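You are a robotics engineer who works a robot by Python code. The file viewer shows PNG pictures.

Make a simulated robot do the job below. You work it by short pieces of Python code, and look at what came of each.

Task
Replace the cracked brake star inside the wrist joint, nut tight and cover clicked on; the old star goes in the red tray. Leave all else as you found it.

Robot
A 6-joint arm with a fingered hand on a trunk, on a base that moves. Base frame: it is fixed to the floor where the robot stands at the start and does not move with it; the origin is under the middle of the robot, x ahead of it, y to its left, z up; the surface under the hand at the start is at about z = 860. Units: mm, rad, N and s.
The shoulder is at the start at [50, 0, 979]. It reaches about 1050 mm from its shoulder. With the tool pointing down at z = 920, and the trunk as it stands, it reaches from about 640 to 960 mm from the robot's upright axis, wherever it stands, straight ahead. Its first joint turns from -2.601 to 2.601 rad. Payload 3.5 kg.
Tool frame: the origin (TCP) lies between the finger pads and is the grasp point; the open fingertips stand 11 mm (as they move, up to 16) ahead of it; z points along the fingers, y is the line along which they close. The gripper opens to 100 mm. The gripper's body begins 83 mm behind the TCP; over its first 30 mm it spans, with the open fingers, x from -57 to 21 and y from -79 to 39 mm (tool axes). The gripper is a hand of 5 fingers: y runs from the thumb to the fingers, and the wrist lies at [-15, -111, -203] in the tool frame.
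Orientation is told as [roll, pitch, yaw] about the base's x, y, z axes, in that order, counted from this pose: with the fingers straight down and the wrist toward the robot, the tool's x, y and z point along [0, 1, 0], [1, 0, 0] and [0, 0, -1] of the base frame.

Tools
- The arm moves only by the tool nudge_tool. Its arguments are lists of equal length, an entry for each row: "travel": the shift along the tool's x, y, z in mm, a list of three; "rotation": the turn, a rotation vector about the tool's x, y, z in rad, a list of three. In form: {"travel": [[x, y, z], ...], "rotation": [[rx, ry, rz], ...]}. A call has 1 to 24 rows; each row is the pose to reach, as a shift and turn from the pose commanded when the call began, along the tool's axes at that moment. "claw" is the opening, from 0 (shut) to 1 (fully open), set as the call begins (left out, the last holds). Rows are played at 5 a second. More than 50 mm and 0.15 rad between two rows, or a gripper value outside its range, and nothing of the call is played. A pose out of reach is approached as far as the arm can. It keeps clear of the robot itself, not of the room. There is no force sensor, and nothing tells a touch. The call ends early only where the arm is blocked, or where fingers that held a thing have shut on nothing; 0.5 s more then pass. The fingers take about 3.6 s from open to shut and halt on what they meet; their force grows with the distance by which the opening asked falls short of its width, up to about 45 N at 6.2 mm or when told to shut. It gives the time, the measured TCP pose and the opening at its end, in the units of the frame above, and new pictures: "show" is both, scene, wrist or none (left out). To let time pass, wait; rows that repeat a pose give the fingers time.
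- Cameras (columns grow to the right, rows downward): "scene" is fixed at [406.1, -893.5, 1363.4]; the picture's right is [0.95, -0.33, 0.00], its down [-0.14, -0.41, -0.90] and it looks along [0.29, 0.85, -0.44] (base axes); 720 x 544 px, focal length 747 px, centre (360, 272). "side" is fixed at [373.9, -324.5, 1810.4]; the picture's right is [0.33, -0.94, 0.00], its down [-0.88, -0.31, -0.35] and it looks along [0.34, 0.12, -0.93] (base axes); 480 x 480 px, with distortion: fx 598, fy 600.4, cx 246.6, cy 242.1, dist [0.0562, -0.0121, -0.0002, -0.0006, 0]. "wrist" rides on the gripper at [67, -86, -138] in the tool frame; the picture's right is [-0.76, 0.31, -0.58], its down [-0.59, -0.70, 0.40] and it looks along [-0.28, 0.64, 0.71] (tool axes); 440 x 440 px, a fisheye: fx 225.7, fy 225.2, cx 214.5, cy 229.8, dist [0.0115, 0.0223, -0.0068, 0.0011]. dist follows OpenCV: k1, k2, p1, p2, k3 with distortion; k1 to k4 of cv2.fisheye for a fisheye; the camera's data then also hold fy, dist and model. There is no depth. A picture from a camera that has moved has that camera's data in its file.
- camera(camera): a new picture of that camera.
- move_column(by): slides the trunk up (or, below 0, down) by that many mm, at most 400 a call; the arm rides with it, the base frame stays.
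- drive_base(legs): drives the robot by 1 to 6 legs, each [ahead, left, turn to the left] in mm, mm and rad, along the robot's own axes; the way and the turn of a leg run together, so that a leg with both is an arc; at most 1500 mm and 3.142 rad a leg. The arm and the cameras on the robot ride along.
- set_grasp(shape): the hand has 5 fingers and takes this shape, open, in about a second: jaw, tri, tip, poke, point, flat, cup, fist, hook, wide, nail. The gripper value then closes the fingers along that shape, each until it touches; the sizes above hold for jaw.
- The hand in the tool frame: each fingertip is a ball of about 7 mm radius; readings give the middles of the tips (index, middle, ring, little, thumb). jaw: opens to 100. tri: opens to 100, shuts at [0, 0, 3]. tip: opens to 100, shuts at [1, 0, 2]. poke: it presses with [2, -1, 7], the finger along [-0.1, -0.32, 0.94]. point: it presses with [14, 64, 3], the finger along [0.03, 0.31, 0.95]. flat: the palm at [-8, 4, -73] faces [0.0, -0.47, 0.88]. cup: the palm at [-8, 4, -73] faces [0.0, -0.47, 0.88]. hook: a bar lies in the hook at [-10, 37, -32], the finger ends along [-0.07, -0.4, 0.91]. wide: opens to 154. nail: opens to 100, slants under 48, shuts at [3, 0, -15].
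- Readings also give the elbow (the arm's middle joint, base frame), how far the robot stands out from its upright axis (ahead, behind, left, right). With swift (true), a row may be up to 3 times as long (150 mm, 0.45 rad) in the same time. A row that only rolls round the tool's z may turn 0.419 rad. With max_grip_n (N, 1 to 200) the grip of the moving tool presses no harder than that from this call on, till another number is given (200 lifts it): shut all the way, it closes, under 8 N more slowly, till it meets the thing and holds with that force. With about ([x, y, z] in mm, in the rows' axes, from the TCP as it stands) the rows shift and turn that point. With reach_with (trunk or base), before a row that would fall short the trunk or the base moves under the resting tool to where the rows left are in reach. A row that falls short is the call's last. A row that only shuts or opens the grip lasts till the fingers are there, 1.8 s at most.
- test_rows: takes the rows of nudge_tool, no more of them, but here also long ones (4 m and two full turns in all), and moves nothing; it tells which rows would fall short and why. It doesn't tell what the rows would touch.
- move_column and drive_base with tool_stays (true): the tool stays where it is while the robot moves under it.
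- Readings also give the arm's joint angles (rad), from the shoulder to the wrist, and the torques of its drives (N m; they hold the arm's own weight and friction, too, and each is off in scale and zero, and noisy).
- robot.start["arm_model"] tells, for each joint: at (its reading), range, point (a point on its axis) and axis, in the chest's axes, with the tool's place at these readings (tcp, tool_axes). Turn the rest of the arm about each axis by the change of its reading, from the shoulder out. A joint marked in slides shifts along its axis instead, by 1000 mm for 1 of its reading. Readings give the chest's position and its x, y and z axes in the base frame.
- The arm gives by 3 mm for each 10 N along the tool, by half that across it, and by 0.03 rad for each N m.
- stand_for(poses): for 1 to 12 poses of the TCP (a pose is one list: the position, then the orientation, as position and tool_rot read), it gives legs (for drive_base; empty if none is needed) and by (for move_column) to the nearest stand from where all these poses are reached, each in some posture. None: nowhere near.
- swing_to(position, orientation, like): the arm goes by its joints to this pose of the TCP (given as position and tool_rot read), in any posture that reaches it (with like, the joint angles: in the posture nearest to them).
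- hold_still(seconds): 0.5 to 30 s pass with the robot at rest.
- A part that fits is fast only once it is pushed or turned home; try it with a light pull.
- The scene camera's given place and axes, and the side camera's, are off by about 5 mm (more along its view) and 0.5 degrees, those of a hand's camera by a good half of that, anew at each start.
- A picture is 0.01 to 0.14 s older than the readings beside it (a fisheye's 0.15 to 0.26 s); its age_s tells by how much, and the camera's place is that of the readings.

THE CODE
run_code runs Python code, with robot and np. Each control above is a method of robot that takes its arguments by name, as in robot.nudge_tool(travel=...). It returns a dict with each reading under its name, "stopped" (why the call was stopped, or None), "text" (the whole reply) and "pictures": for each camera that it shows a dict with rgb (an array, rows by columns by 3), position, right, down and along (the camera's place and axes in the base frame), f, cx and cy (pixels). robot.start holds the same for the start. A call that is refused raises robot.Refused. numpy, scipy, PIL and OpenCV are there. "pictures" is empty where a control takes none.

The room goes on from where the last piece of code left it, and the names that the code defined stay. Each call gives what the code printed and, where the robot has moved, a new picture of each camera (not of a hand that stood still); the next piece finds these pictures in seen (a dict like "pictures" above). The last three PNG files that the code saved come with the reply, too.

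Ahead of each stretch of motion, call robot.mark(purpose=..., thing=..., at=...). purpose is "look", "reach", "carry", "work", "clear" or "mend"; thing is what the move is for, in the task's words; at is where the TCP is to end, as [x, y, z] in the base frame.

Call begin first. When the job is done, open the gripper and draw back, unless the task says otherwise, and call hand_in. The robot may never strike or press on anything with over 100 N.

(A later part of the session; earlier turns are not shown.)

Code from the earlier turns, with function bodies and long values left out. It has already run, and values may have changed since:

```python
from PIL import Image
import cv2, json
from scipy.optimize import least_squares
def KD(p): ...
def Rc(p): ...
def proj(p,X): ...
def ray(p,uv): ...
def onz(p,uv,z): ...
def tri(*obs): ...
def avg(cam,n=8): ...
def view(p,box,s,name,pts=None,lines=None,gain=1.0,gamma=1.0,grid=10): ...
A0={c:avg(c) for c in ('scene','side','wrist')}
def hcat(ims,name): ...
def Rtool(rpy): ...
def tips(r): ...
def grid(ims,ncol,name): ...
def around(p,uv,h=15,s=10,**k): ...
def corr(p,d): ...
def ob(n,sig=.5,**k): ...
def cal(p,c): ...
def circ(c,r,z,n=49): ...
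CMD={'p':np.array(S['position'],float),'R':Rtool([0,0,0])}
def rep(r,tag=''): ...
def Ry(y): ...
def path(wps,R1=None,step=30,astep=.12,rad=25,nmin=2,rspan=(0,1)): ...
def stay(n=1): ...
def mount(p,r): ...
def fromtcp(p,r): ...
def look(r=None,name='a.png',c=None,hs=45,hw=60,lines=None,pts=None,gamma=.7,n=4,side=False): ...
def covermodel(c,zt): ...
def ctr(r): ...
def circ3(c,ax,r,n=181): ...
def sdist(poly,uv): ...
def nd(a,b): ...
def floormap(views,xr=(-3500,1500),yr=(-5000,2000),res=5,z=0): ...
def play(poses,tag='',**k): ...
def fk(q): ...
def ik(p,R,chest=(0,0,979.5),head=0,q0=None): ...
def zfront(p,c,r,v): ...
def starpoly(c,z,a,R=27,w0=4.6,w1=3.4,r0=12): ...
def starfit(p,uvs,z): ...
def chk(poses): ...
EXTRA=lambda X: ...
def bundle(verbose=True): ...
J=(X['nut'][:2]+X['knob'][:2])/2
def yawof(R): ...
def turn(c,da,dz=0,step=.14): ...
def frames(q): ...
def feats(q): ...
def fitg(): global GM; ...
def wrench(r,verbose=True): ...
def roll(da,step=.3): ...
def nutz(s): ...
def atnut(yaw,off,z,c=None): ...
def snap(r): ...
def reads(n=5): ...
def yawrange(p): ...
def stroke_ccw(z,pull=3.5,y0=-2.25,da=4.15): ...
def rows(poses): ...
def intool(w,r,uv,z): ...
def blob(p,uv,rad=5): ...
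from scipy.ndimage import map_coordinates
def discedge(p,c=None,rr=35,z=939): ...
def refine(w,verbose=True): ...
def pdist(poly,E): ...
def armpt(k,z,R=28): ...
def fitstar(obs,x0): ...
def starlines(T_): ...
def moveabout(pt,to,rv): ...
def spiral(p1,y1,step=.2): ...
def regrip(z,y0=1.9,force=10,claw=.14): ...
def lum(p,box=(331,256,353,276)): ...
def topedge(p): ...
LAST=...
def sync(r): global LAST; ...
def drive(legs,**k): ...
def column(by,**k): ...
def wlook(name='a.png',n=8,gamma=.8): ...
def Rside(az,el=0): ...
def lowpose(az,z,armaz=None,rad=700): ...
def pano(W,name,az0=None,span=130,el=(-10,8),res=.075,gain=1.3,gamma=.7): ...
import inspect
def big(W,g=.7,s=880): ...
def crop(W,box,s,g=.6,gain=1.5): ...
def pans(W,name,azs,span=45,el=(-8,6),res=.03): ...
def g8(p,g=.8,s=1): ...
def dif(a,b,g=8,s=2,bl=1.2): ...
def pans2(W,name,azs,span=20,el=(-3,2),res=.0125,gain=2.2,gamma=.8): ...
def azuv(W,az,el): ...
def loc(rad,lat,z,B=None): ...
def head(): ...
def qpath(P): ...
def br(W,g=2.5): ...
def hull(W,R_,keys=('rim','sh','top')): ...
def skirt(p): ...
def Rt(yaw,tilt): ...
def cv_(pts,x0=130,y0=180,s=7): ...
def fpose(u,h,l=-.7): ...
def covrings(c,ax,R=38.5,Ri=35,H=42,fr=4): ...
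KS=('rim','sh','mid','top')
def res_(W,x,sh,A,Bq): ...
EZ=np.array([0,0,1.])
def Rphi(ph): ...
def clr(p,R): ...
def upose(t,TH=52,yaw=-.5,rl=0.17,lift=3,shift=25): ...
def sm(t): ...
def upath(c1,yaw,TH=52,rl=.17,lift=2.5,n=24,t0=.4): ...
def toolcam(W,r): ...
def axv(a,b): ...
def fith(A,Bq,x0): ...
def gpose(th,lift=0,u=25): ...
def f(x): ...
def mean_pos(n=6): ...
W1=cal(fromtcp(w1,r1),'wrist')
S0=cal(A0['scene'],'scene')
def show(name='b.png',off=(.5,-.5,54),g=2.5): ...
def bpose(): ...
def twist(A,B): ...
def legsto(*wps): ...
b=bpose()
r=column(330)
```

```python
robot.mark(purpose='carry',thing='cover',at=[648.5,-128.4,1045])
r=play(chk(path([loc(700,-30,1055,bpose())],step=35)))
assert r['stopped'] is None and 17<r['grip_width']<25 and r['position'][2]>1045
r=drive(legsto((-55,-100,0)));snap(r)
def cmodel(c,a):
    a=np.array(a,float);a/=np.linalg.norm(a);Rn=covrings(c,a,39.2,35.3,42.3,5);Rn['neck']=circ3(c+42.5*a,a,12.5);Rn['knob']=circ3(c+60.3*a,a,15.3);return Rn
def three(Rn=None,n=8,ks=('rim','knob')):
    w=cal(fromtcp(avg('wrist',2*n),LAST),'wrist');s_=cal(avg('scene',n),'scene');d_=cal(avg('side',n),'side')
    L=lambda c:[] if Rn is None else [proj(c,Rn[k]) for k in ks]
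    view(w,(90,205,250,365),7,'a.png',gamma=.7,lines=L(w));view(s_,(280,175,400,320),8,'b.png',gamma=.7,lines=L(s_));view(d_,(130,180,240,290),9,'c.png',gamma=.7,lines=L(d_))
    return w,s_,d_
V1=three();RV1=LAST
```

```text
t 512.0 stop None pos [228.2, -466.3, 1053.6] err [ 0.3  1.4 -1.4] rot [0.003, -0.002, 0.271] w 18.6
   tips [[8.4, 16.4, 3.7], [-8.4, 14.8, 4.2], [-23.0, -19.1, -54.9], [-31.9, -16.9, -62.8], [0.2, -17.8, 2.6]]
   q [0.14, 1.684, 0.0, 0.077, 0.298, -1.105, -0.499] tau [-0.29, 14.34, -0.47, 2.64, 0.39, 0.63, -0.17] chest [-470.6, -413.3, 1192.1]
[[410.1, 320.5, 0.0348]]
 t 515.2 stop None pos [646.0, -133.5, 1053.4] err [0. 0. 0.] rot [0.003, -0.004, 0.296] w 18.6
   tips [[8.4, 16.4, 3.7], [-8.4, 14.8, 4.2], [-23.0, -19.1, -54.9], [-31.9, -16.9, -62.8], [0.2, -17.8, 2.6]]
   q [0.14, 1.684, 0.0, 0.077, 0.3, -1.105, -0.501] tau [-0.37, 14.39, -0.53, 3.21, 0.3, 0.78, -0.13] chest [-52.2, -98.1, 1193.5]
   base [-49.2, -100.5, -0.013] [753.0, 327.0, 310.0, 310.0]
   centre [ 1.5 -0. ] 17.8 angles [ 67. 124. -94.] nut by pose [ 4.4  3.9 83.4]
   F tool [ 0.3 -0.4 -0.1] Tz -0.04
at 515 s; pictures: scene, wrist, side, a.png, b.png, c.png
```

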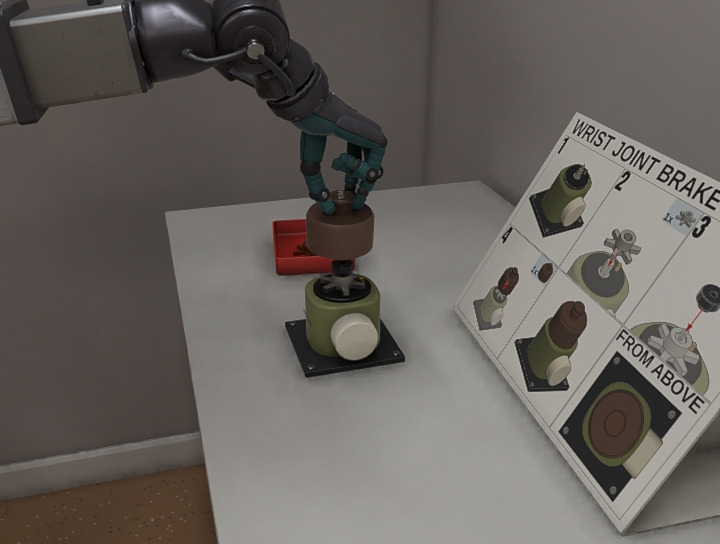

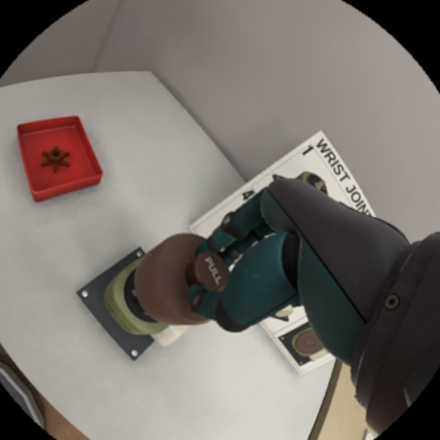

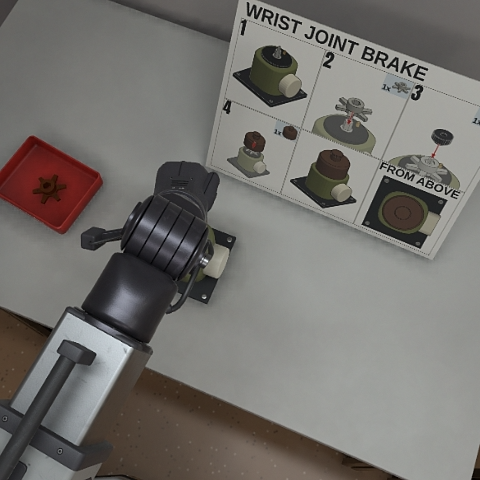

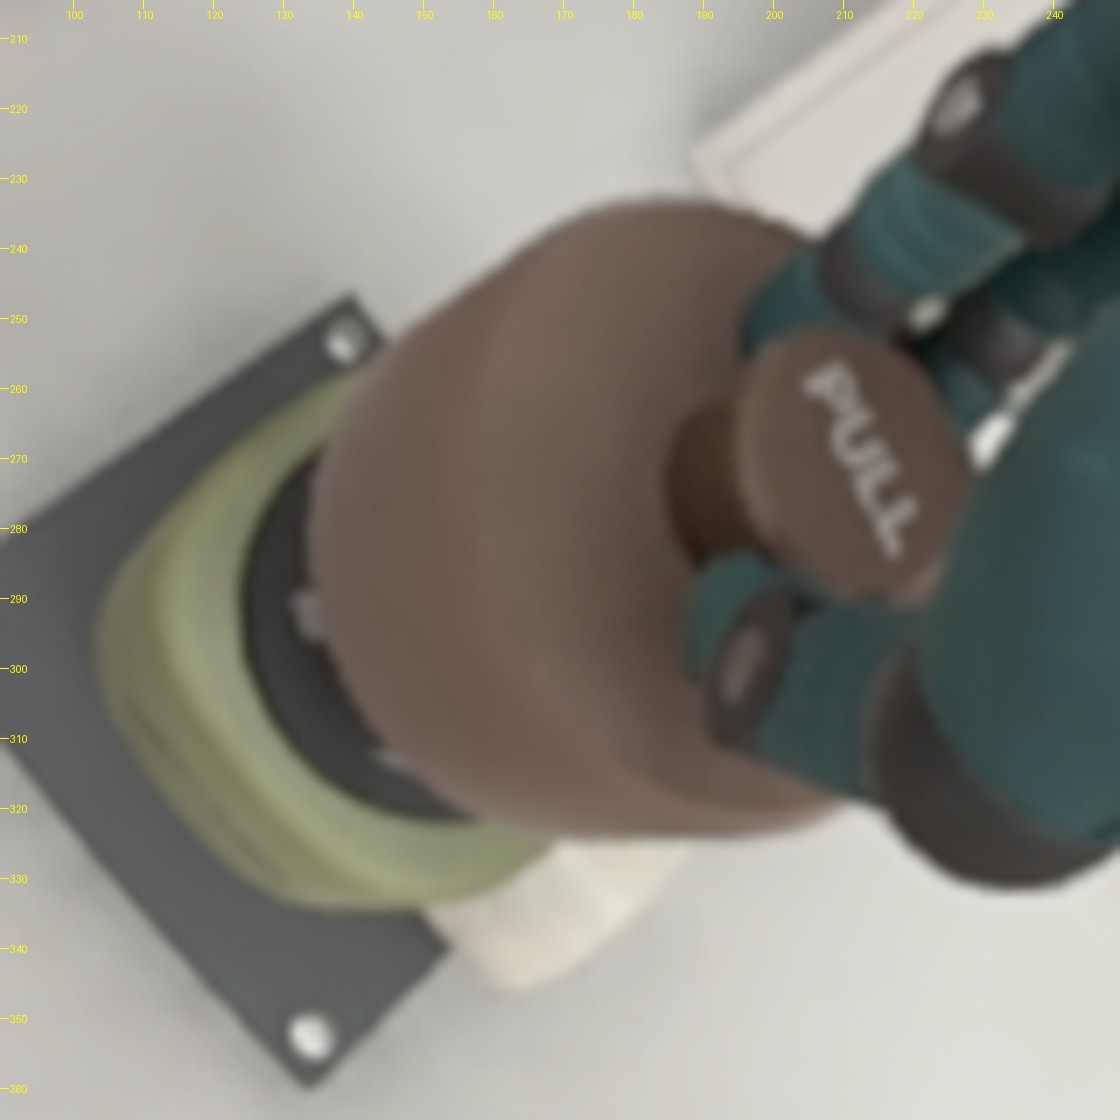

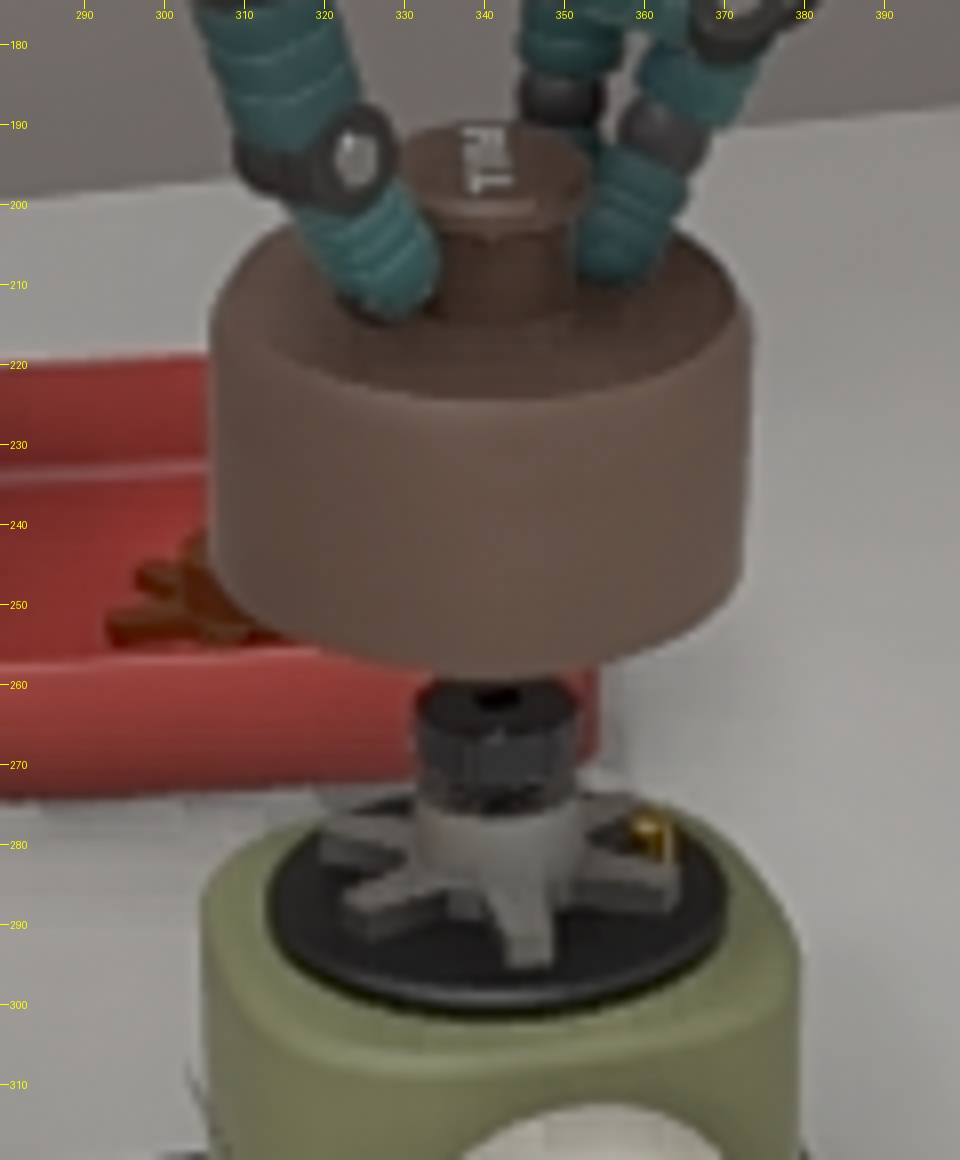

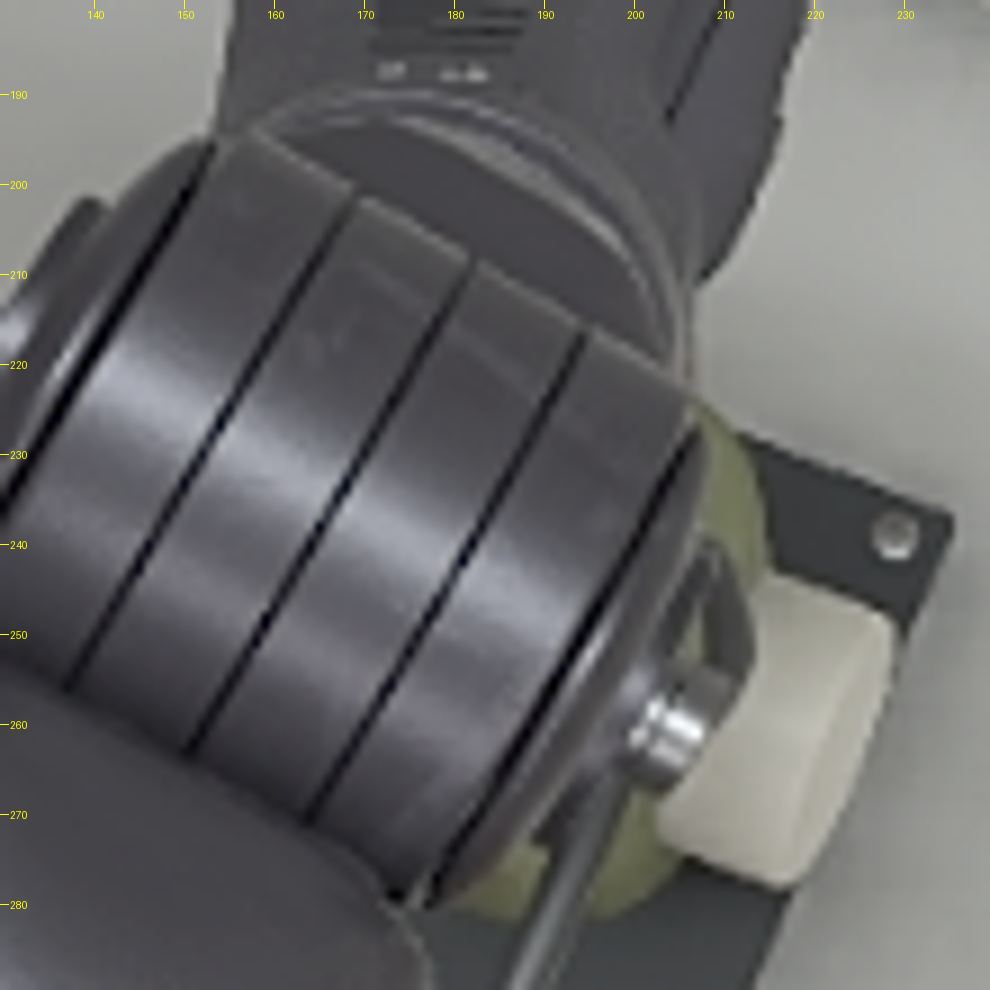

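```python
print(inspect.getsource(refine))
def resample(poly,n):
    P_=np.vstack([poly,poly[:1]]);s=np.r_[0,np.cumsum(np.linalg.norm(np.diff(P_,axis=0),axis=1))];t=np.linspace(0,s[-1],n,endpoint=False)
    Q=np.c_[np.interp(t,s,P_[:,0]),np.interp(t,s,P_[:,1])];T=np.roll(Q,-1,0)-np.roll(Q,1,0);N=np.c_[T[:,1],-T[:,0]];N/=np.linalg.norm(N,axis=1)[:,None];N*=np.sign(((Q-Q.mean(0))*N).sum(1))[:,None];return Q,N
def brown(c): return (c[0]/c[1]>1.17)&(c[0]/c[1]<1.7)&(c[0]>30)
def cedges(cam,Rn,w=3.5,n=90):
    Q,N=resample(hull(cam,Rn,KS),n);ts=np.arange(-w-2,w+2.01,.1);out=[]
    for q,nn in zip(Q,N):
        pts=q+ts[:,None]*nn;C=np.stack([map_coordinates(cam['flt'][...,k],[pts[:,1],pts[:,0]],order=1) for k in range(3)],1)
        g=np.linalg.norm(C[16:]-C[:-16],axis=1);g[:12]=0;g[-12:]=0;i=g.argmax()+8
        a,b=C[max(i-20,0)],C[min(i+20,len(ts)-1)]
        if not brown(a) or brown(b) or b[1]>1.25*b[0] or np.linalg.norm(a-b)<22:continue
        u=(C-a)@(b-a)/((b-a)@(b-a));seg=np.clip(u[i-15:i+15],0,1);out.append(q+nn*(ts[i-15]+.1*(1-seg).sum()-.05))
    return np.array(out)
def textc(cam,Rn):
    c=proj(cam,Rn['knob']);m=np.zeros(cam['flt'].shape[:2],np.uint8);cv2.fillPoly(m,[(c.mean(0)+(c-c.mean(0))*.97).round().astype(np.int32)],1)
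    B=cam['flt'][...,2];v=B[m>0];th=np.median(v)+.3*(v.max()-np.median(v));w=np.clip(B-th,0,None)*m;yy,xx=np.mgrid[:B.shape[0],:B.shape[1]];return np.array([(w*xx).sum(),(w*yy).sum()])/w.sum()
def cfit(cams,x0,fix=False,verbose=True,shape=(39.2,42.3,5),TH=61.3,tw=(2,1)):
    x=np.array(x0,float)
    def mod(x):
        a=np.array([x[3],x[4],1]);a/=np.linalg.norm(a);Rn=covrings(x[:3],a,shape[0],35.3,*shape[1:]);Rn['knob']=circ3(x[:3]+TH*a,a,15.3);return Rn
    for it in range(3):
        E=[cedges(c,mod(x)) for c in cams];T=[textc(c,mod(x)) for c in cams]
        def f(x):
            Rn=mod(x);return np.concatenate([pdist(hull(c,Rn,KS),e) for c,e in zip(cams,E)]+[k*(proj(c,Rn['knob'][:-1].mean(0)[None])[0]-t) for c,t,k in zip(cams,T,tw)])
        s=least_squares(lambda d:f(x+d),np.zeros(5),x_scale=[1,1,1,.02,.02],loss='soft_l1',f_scale=.4,diff_step=None);x=x+s.x
    if verbose:print('rim-J',(x[:3]-np.r_[J,938.6]).round(2),'tilt deg',np.degrees(x[3:]).round(2),'rms',s.fun.std().round(2),[len(e) for e in E],s.fun[-4:].round(1))
    return x,E,mod(x)
W1r=refine(W1);W1r=W1r[0] if isinstance(W1r,tuple) else W1r
x0,E0,M0=cfit([W1r,S0],np.r_[J,938.6,0,0])
wr_=refine(V1[0]);wr_=wr_[0] if isinstance(wr_,tuple) else wr_
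x1,E1_,M1=cfit([wr_,V1[1]],[645,-130,999.5,.01,-.06])
def showfit(cams,E,M,names=('a.png','b.png')):
    for c,e,box,sc_,nm in zip(cams,E,[(90,205,250,365),(280,175,400,320)],[6,7],names):view(c,box,sc_,nm,gamma=.7,pts=e,lines=[hull(c,M,KS),proj(c,M['knob'])])
showfit([wr_,V1[1]],E1_,M1)
```

```text
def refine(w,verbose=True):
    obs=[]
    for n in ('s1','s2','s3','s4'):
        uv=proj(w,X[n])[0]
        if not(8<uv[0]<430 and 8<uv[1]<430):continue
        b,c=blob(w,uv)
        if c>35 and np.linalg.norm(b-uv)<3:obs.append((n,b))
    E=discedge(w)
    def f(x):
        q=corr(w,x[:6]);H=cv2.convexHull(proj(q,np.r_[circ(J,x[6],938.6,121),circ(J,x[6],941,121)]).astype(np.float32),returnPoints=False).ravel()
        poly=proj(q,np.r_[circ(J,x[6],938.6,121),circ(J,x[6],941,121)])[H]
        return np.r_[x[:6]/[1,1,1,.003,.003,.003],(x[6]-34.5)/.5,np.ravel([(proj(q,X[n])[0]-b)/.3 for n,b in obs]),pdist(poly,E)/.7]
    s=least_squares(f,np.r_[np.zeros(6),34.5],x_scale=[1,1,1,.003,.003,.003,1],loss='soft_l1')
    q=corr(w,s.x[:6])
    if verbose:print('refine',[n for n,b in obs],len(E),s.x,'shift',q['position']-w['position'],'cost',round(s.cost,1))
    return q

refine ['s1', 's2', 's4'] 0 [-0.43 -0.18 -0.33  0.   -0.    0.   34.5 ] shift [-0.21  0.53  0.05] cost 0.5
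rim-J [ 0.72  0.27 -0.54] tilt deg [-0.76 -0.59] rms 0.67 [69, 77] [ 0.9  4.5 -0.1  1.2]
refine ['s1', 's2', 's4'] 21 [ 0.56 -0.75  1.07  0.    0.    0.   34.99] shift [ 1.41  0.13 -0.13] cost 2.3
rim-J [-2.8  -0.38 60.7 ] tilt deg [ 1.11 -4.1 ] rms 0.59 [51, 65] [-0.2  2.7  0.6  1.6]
at 515 s; pictures: a.png, b.png
```

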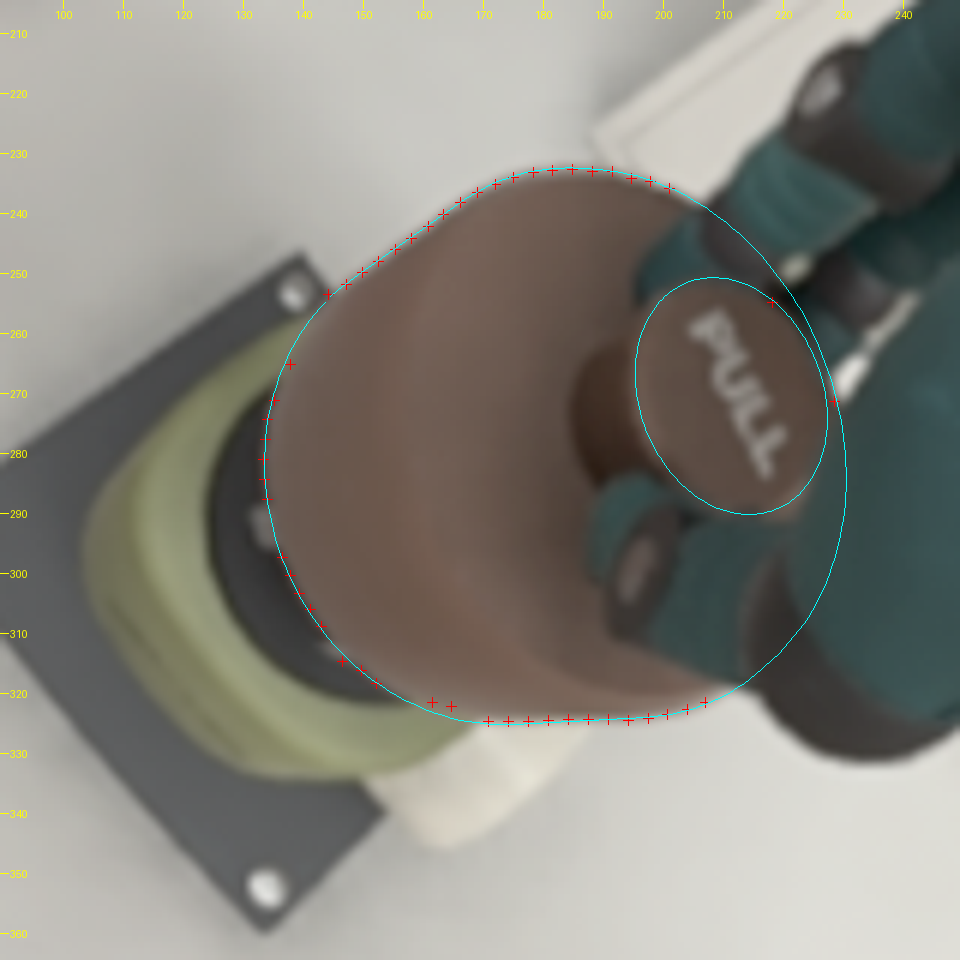

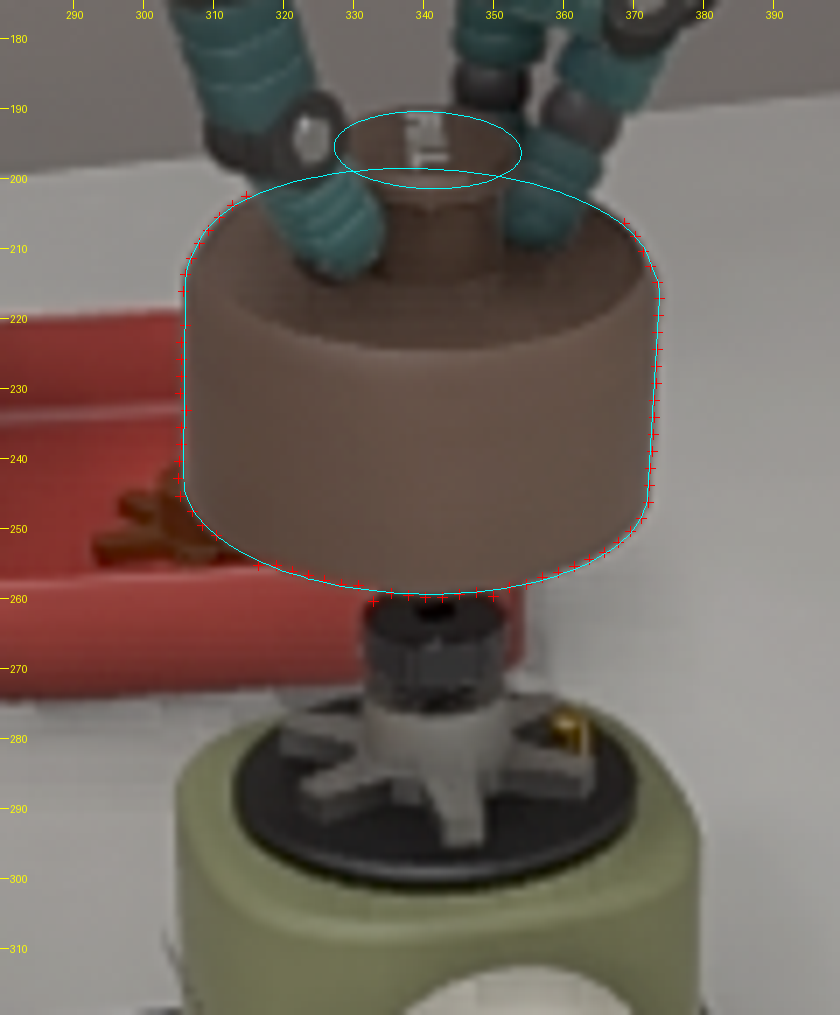

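```python
x0b,_,_=cfit([W1r,S0],x0,tw=(0,0));x1b,_,_=cfit([wr_,V1[1]],x1,tw=(0,0))
REF=np.r_[J,938.6,0,0];BIAS=(x0+x0b)/2-REF
xe=(x1+x1b)/2-.7*BIAS;print(xe-REF)
def goal(xe,h):
    a=np.array([xe[3],xe[4],1]);a/=np.linalg.norm(a);return moveabout(xe[:3],np.r_[J,938.6+h],np.cross(a,EZ))
p1,R1=goal(xe,42);p2,_=goal(xe,9)
robot.mark(purpose='carry',thing='cover',at=(p2-9*EZ).round().tolist())
r=play(chk(path([p1,p2],R1,step=8,rad=6,rspan=(0,.4))));snap(r)
def meas(xg):
    V=three();w=refine(V[0]);xa,E,M=cfit([w,V[1]],xg);xb,E,M=cfit([w,V[1]],xa,tw=(0,0));showfit([w,V[1]],E,M)
    xe=(xa+xb)/2-BIAS;print('est',(xe-REF)[:3],np.degrees(xe[3:]));return xe,V
xe,V2=meas(REF+[0,0,9,0,0])
```

```text
rim-J [ 0.72  0.36 -0.48] tilt deg [-0.81 -0.98] rms 0.57 [72, 77] [ 0.  0. -0.  0.]
rim-J [-2.65 -0.37 60.68] tilt deg [ 0.64 -4.14] rms 0.38 [48, 64] [-0.  0.  0.  0.]
[-3.23 -0.59 61.05  0.02 -0.06]
 t 517.2 stop None pos [648.1, -128.6, 1001.7] err [0.2 1.  0.1] rot [-0.065, -0.011, 0.298] w 19.1
   tips [[8.0, 16.8, 3.9], [-8.4, 14.8, 4.2], [-23.0, -19.1, -54.9], [-31.9, -16.9, -62.8], [0.2, -17.8, 2.6]]
   q [0.11, 1.59, 0.0, 0.068, 0.244, -0.972, -0.511] tau [-0.77, 15.16, -0.17, 0.49, 0.25, 0.71, -0.04] chest [-52.2, -98.0, 1193.4]
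   centre [1.7 0. ] 17.9 angles [ 69. 124. -95.] nut by pose [ 2.6  0.5 31.6]
   F tool [-0.2  0.3  1. ] Tz -0.01
refine ['s1', 's2'] 0 [ 2.09 -0.72  0.11  0.    0.    0.   34.5 ] shift [ 1.47 -0.69  1.5 ] cost 2.5
rim-J [1.28 1.71 9.18] tilt deg [-1.72 -4.13] rms 1.07 [40, 49] [-2.   7.1  1.3  0.1]
rim-J [1.57 1.85 9.3 ] tilt deg [-2.59 -4.49] rms 0.8 [35, 47] [-0.  0.  0. -0.]
est [0.71 1.46 9.75] [-1.37 -3.53]
at 517 s; pictures: scene, wrist, side, c.png, a.png, b.png
```

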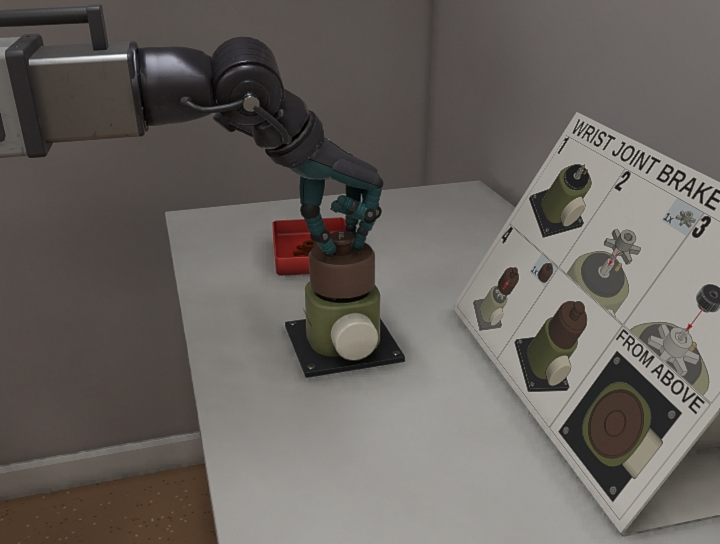

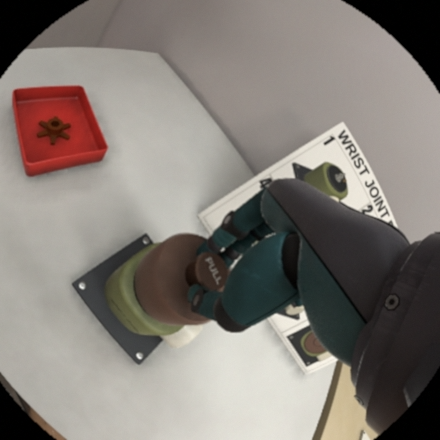

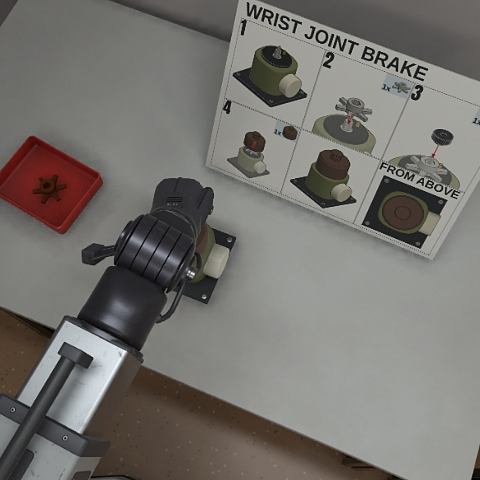

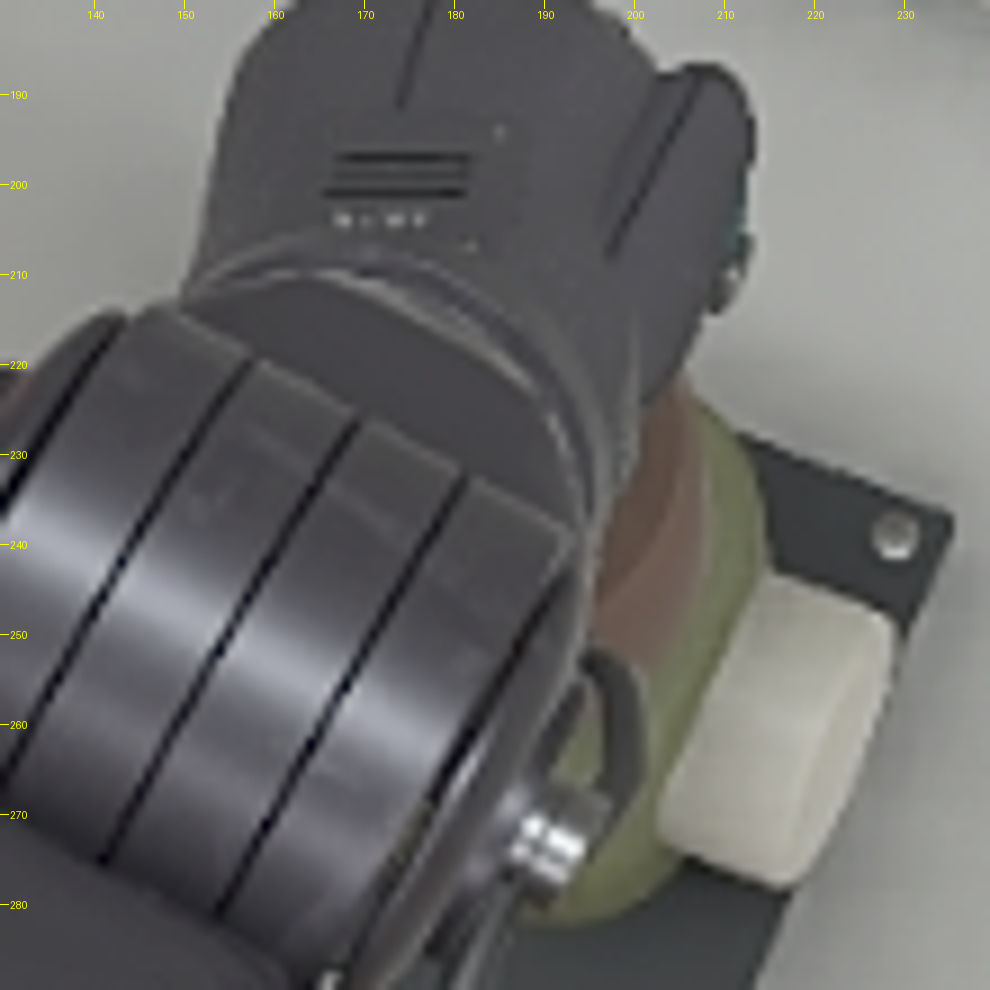

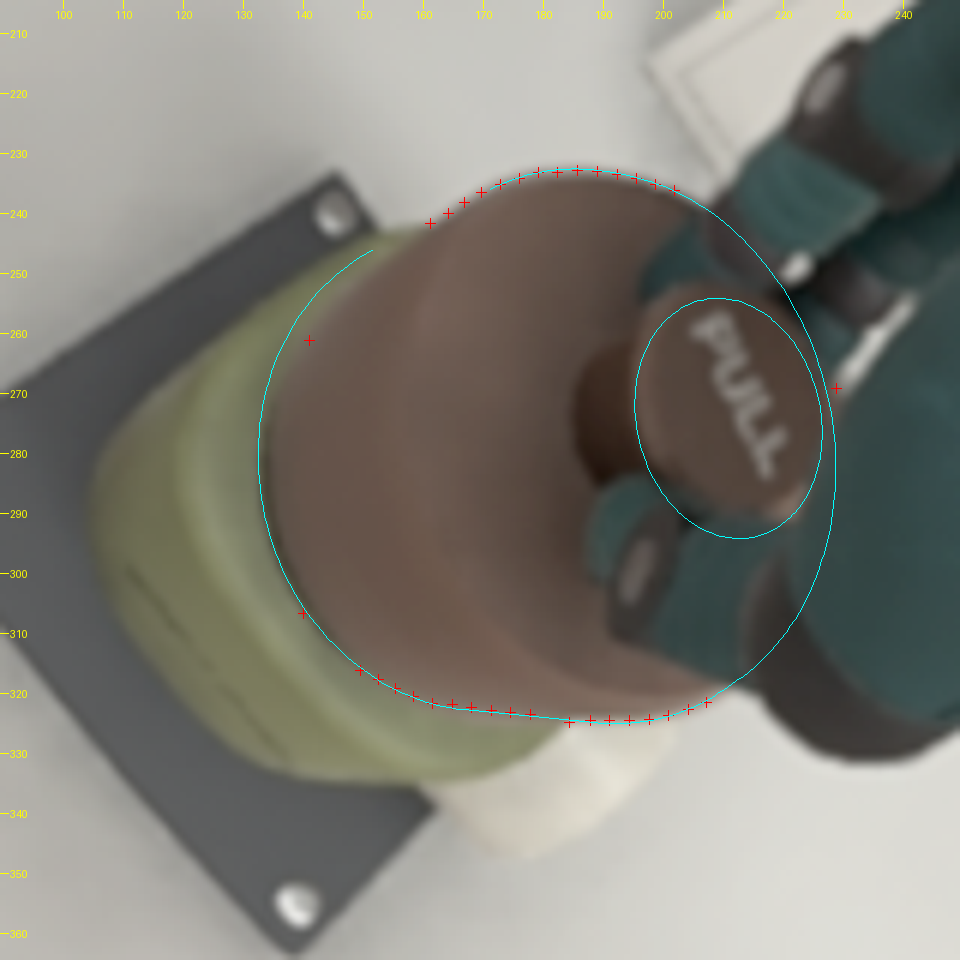

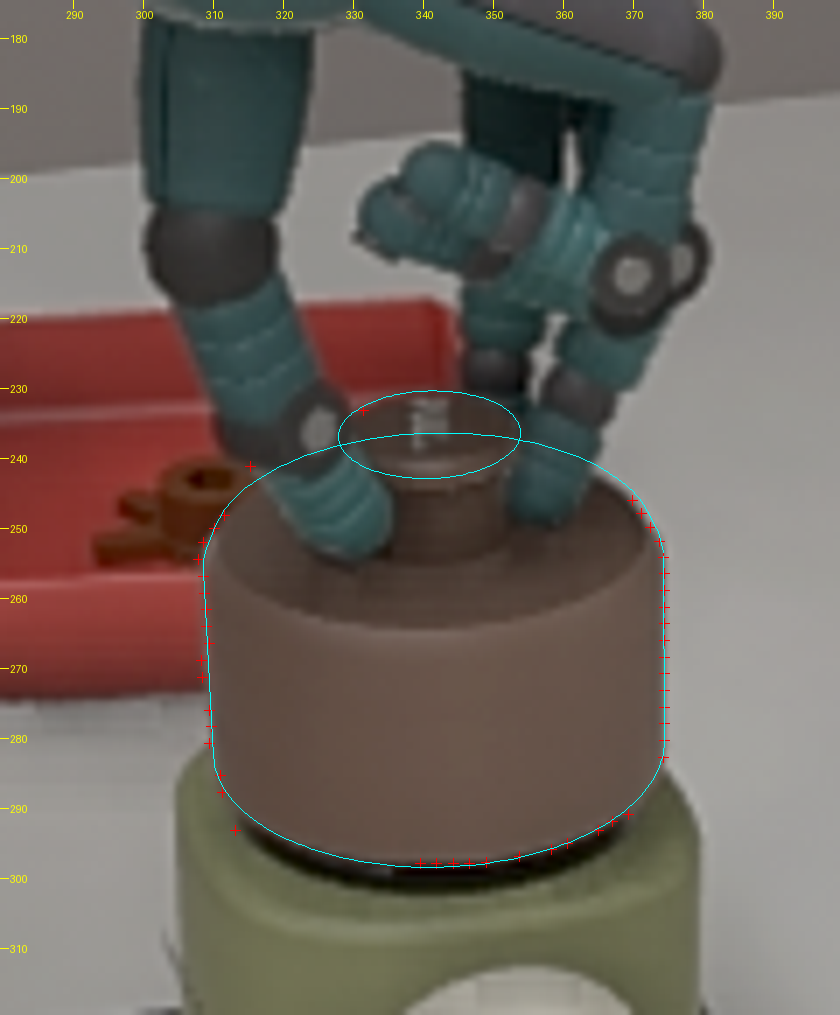

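```python
def over(V,h,name,Vw=None):
    M=cmodel(np.r_[J,938.6+h],EZ);ims=[]
    for c,box,sc_ in zip([V[0] if Vw is None else Vw,V[1],V[2]],[(120,222,235,337),(300,225,385,310),(145,200,220,275)],[5.2,7,8]):
        H=hull(c,M,KS);ims.append(view(c,box,sc_,None,gamma=.7,lines=[np.vstack([H,H[:1]]),proj(c,M['knob'])]))
    o=Image.new('RGB',(sum(i.width for i in ims),600));x=0
    for i in ims:o.paste(i,(x,0));x+=i.width
    if name:o.save(name)
    return o
D0=cal(A0['side'],'side')
a=over(V2,9,None);b=over((W1r,S0,D0),0,None);o=Image.new('RGB',(a.width,1200));o.paste(a,(0,0));o.paste(b,(0,600));o.save('a.png')
dif(V2[0],V1[0],4,5,.5).crop((110*5,215*5,250*5,345*5)).save('b.png')
R_a=Rtool(RV1['tool_rot']);R_b=Rtool(LAST['tool_rot']);xm=(x1+x1b)/2-.7*BIAS
print(np.array(LAST['position'])+R_b@R_a.T@(xm[:3]-RV1['position'])-REF[:3],np.degrees(R_b@R_a.T@np.r_[xm[3:],1])[:2])
```

```text
[0.3  0.91 9.14] [-0.1   0.04]
at 517 s; pictures: a.png, b.png
```

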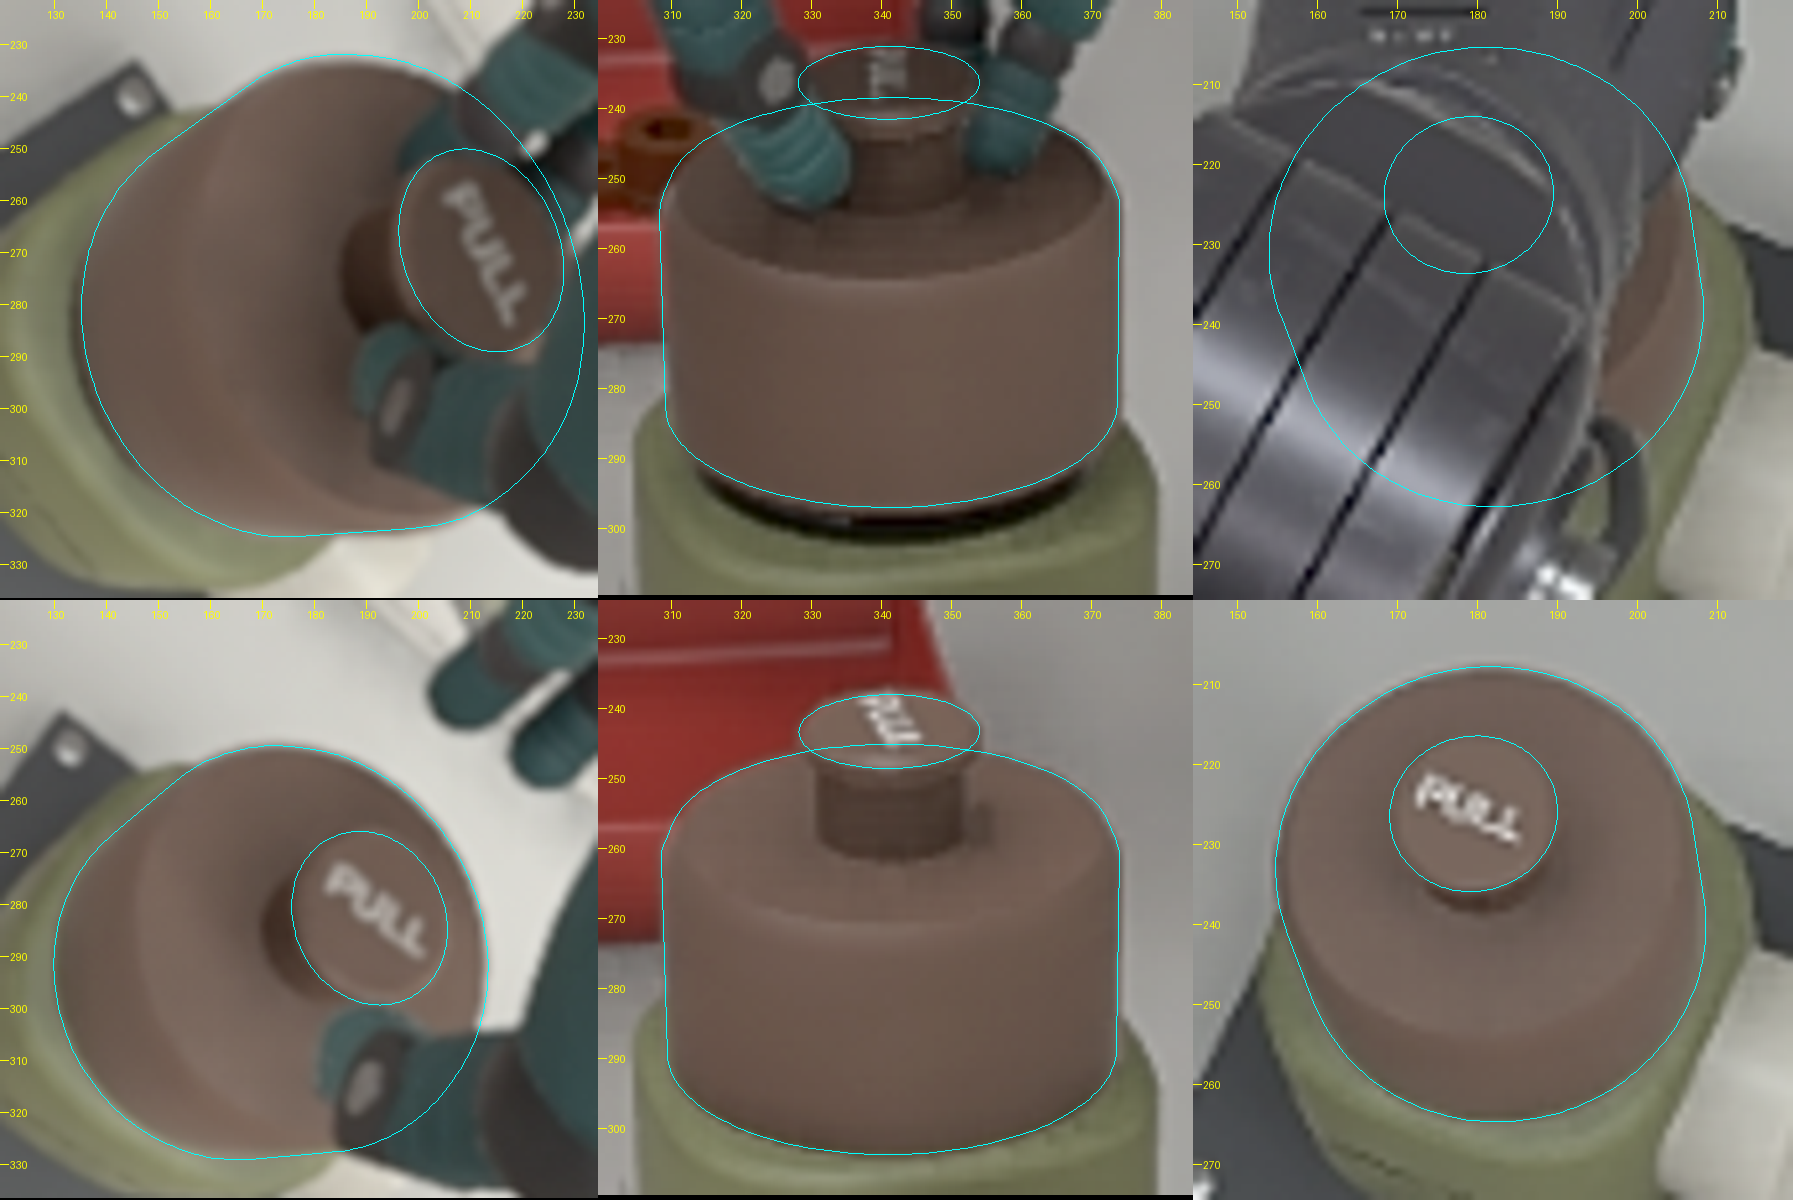

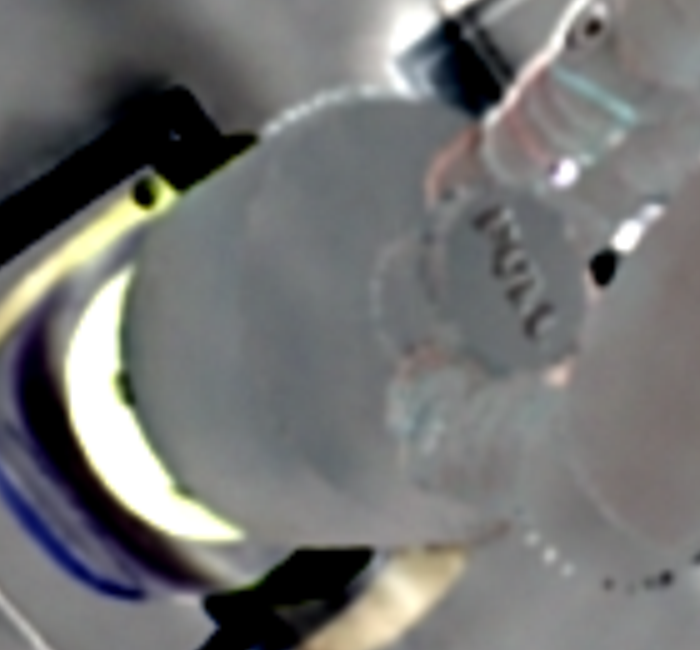

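```python
SEAT=CMD['p']+[0,-.4,-9];RS=CMD['R'].copy()
robot.mark(purpose='work',thing='cover',at=SEAT.round().tolist())
r=play([(SEAT+h*EZ,RS) for h in (7,4.5,2.5,.5,-1.5)]);snap(r)
def tops(s_):
    L=s_['flt'].mean(2);L0=A0['scene']['flt'].mean(2)
    out=[]
    for im in (s_['flt'],A0['scene']['flt']):
        c=im[296:310,336:347].mean(1);q=(c[:,1]-c[:,0])/c.sum(1);out.append(np.round(q*100,1));out.append(c.mean(1).round())
    return np.array(out)
def check(name='a.png'):
    V=(cal(fromtcp(avg('wrist',16),LAST),'wrist'),cal(avg('scene',8),'scene'),cal(avg('side',8),'side'))
    a=over(V,0,None);b=over((W1r,S0,D0),0,None);o=Image.new('RGB',(a.width,1200));o.paste(a,(0,0));o.paste(b,(0,600));o.save(name)
    hc=Image.new('RGB',(1700,850))
    for i,s_ in enumerate((V[1],S0)):hc.paste(view(s_,(300,228,385,313),10,None,gamma=.7),(850*i,0))
    hc.save('b.png');print(tops(V[1]));return V
V3=check()
```

```text
t 518.5 stop None pos [647.6, -128.8, 991.3] err [-0.3  1.2  0.2] rot [-0.065, -0.011, 0.298] w 18.7
   tips [[8.0, 16.8, 3.9], [-8.4, 14.8, 4.2], [-23.0, -19.1, -54.9], [-31.9, -16.9, -62.8], [0.2, -17.8, 2.6]]
   q [0.112, 1.574, 0.0, 0.068, 0.248, -0.958, -0.518] tau [0.93, 11.74, -0.37, 0.37, -0.29, 0.37, -0.31] chest [-52.7, -97.8, 1193.6]
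   centre [1.7 0. ] 17.9 angles [ 69. 124. -95.] nut by pose [ 2.   1.1 21.2]
   F tool [ 1.7  0.8 -4.1] Tz -0.26
[[-10.6 -10.6 -10.6 -10.7 -10.7 -11.  -10.6  -9.3  -4.4  -0.5   0.7   0.8   0.6   0.5]
 [ 53.   53.   51.   50.   48.   45.   43.   40.   46.   70.   81.   84.   77.   72. ]
 [-10.7 -10.7 -10.6 -10.5 -10.7 -10.7 -10.3  -8.9  -3.9  -0.3   0.7   0.9   0.7   0.5]
 [ 56.   55.   54.   53.   50.   49.   47.   44.   55.   82.   93.   95.   83.   76. ]]
at 518 s; pictures: scene, wrist, side, a.png, b.png
```

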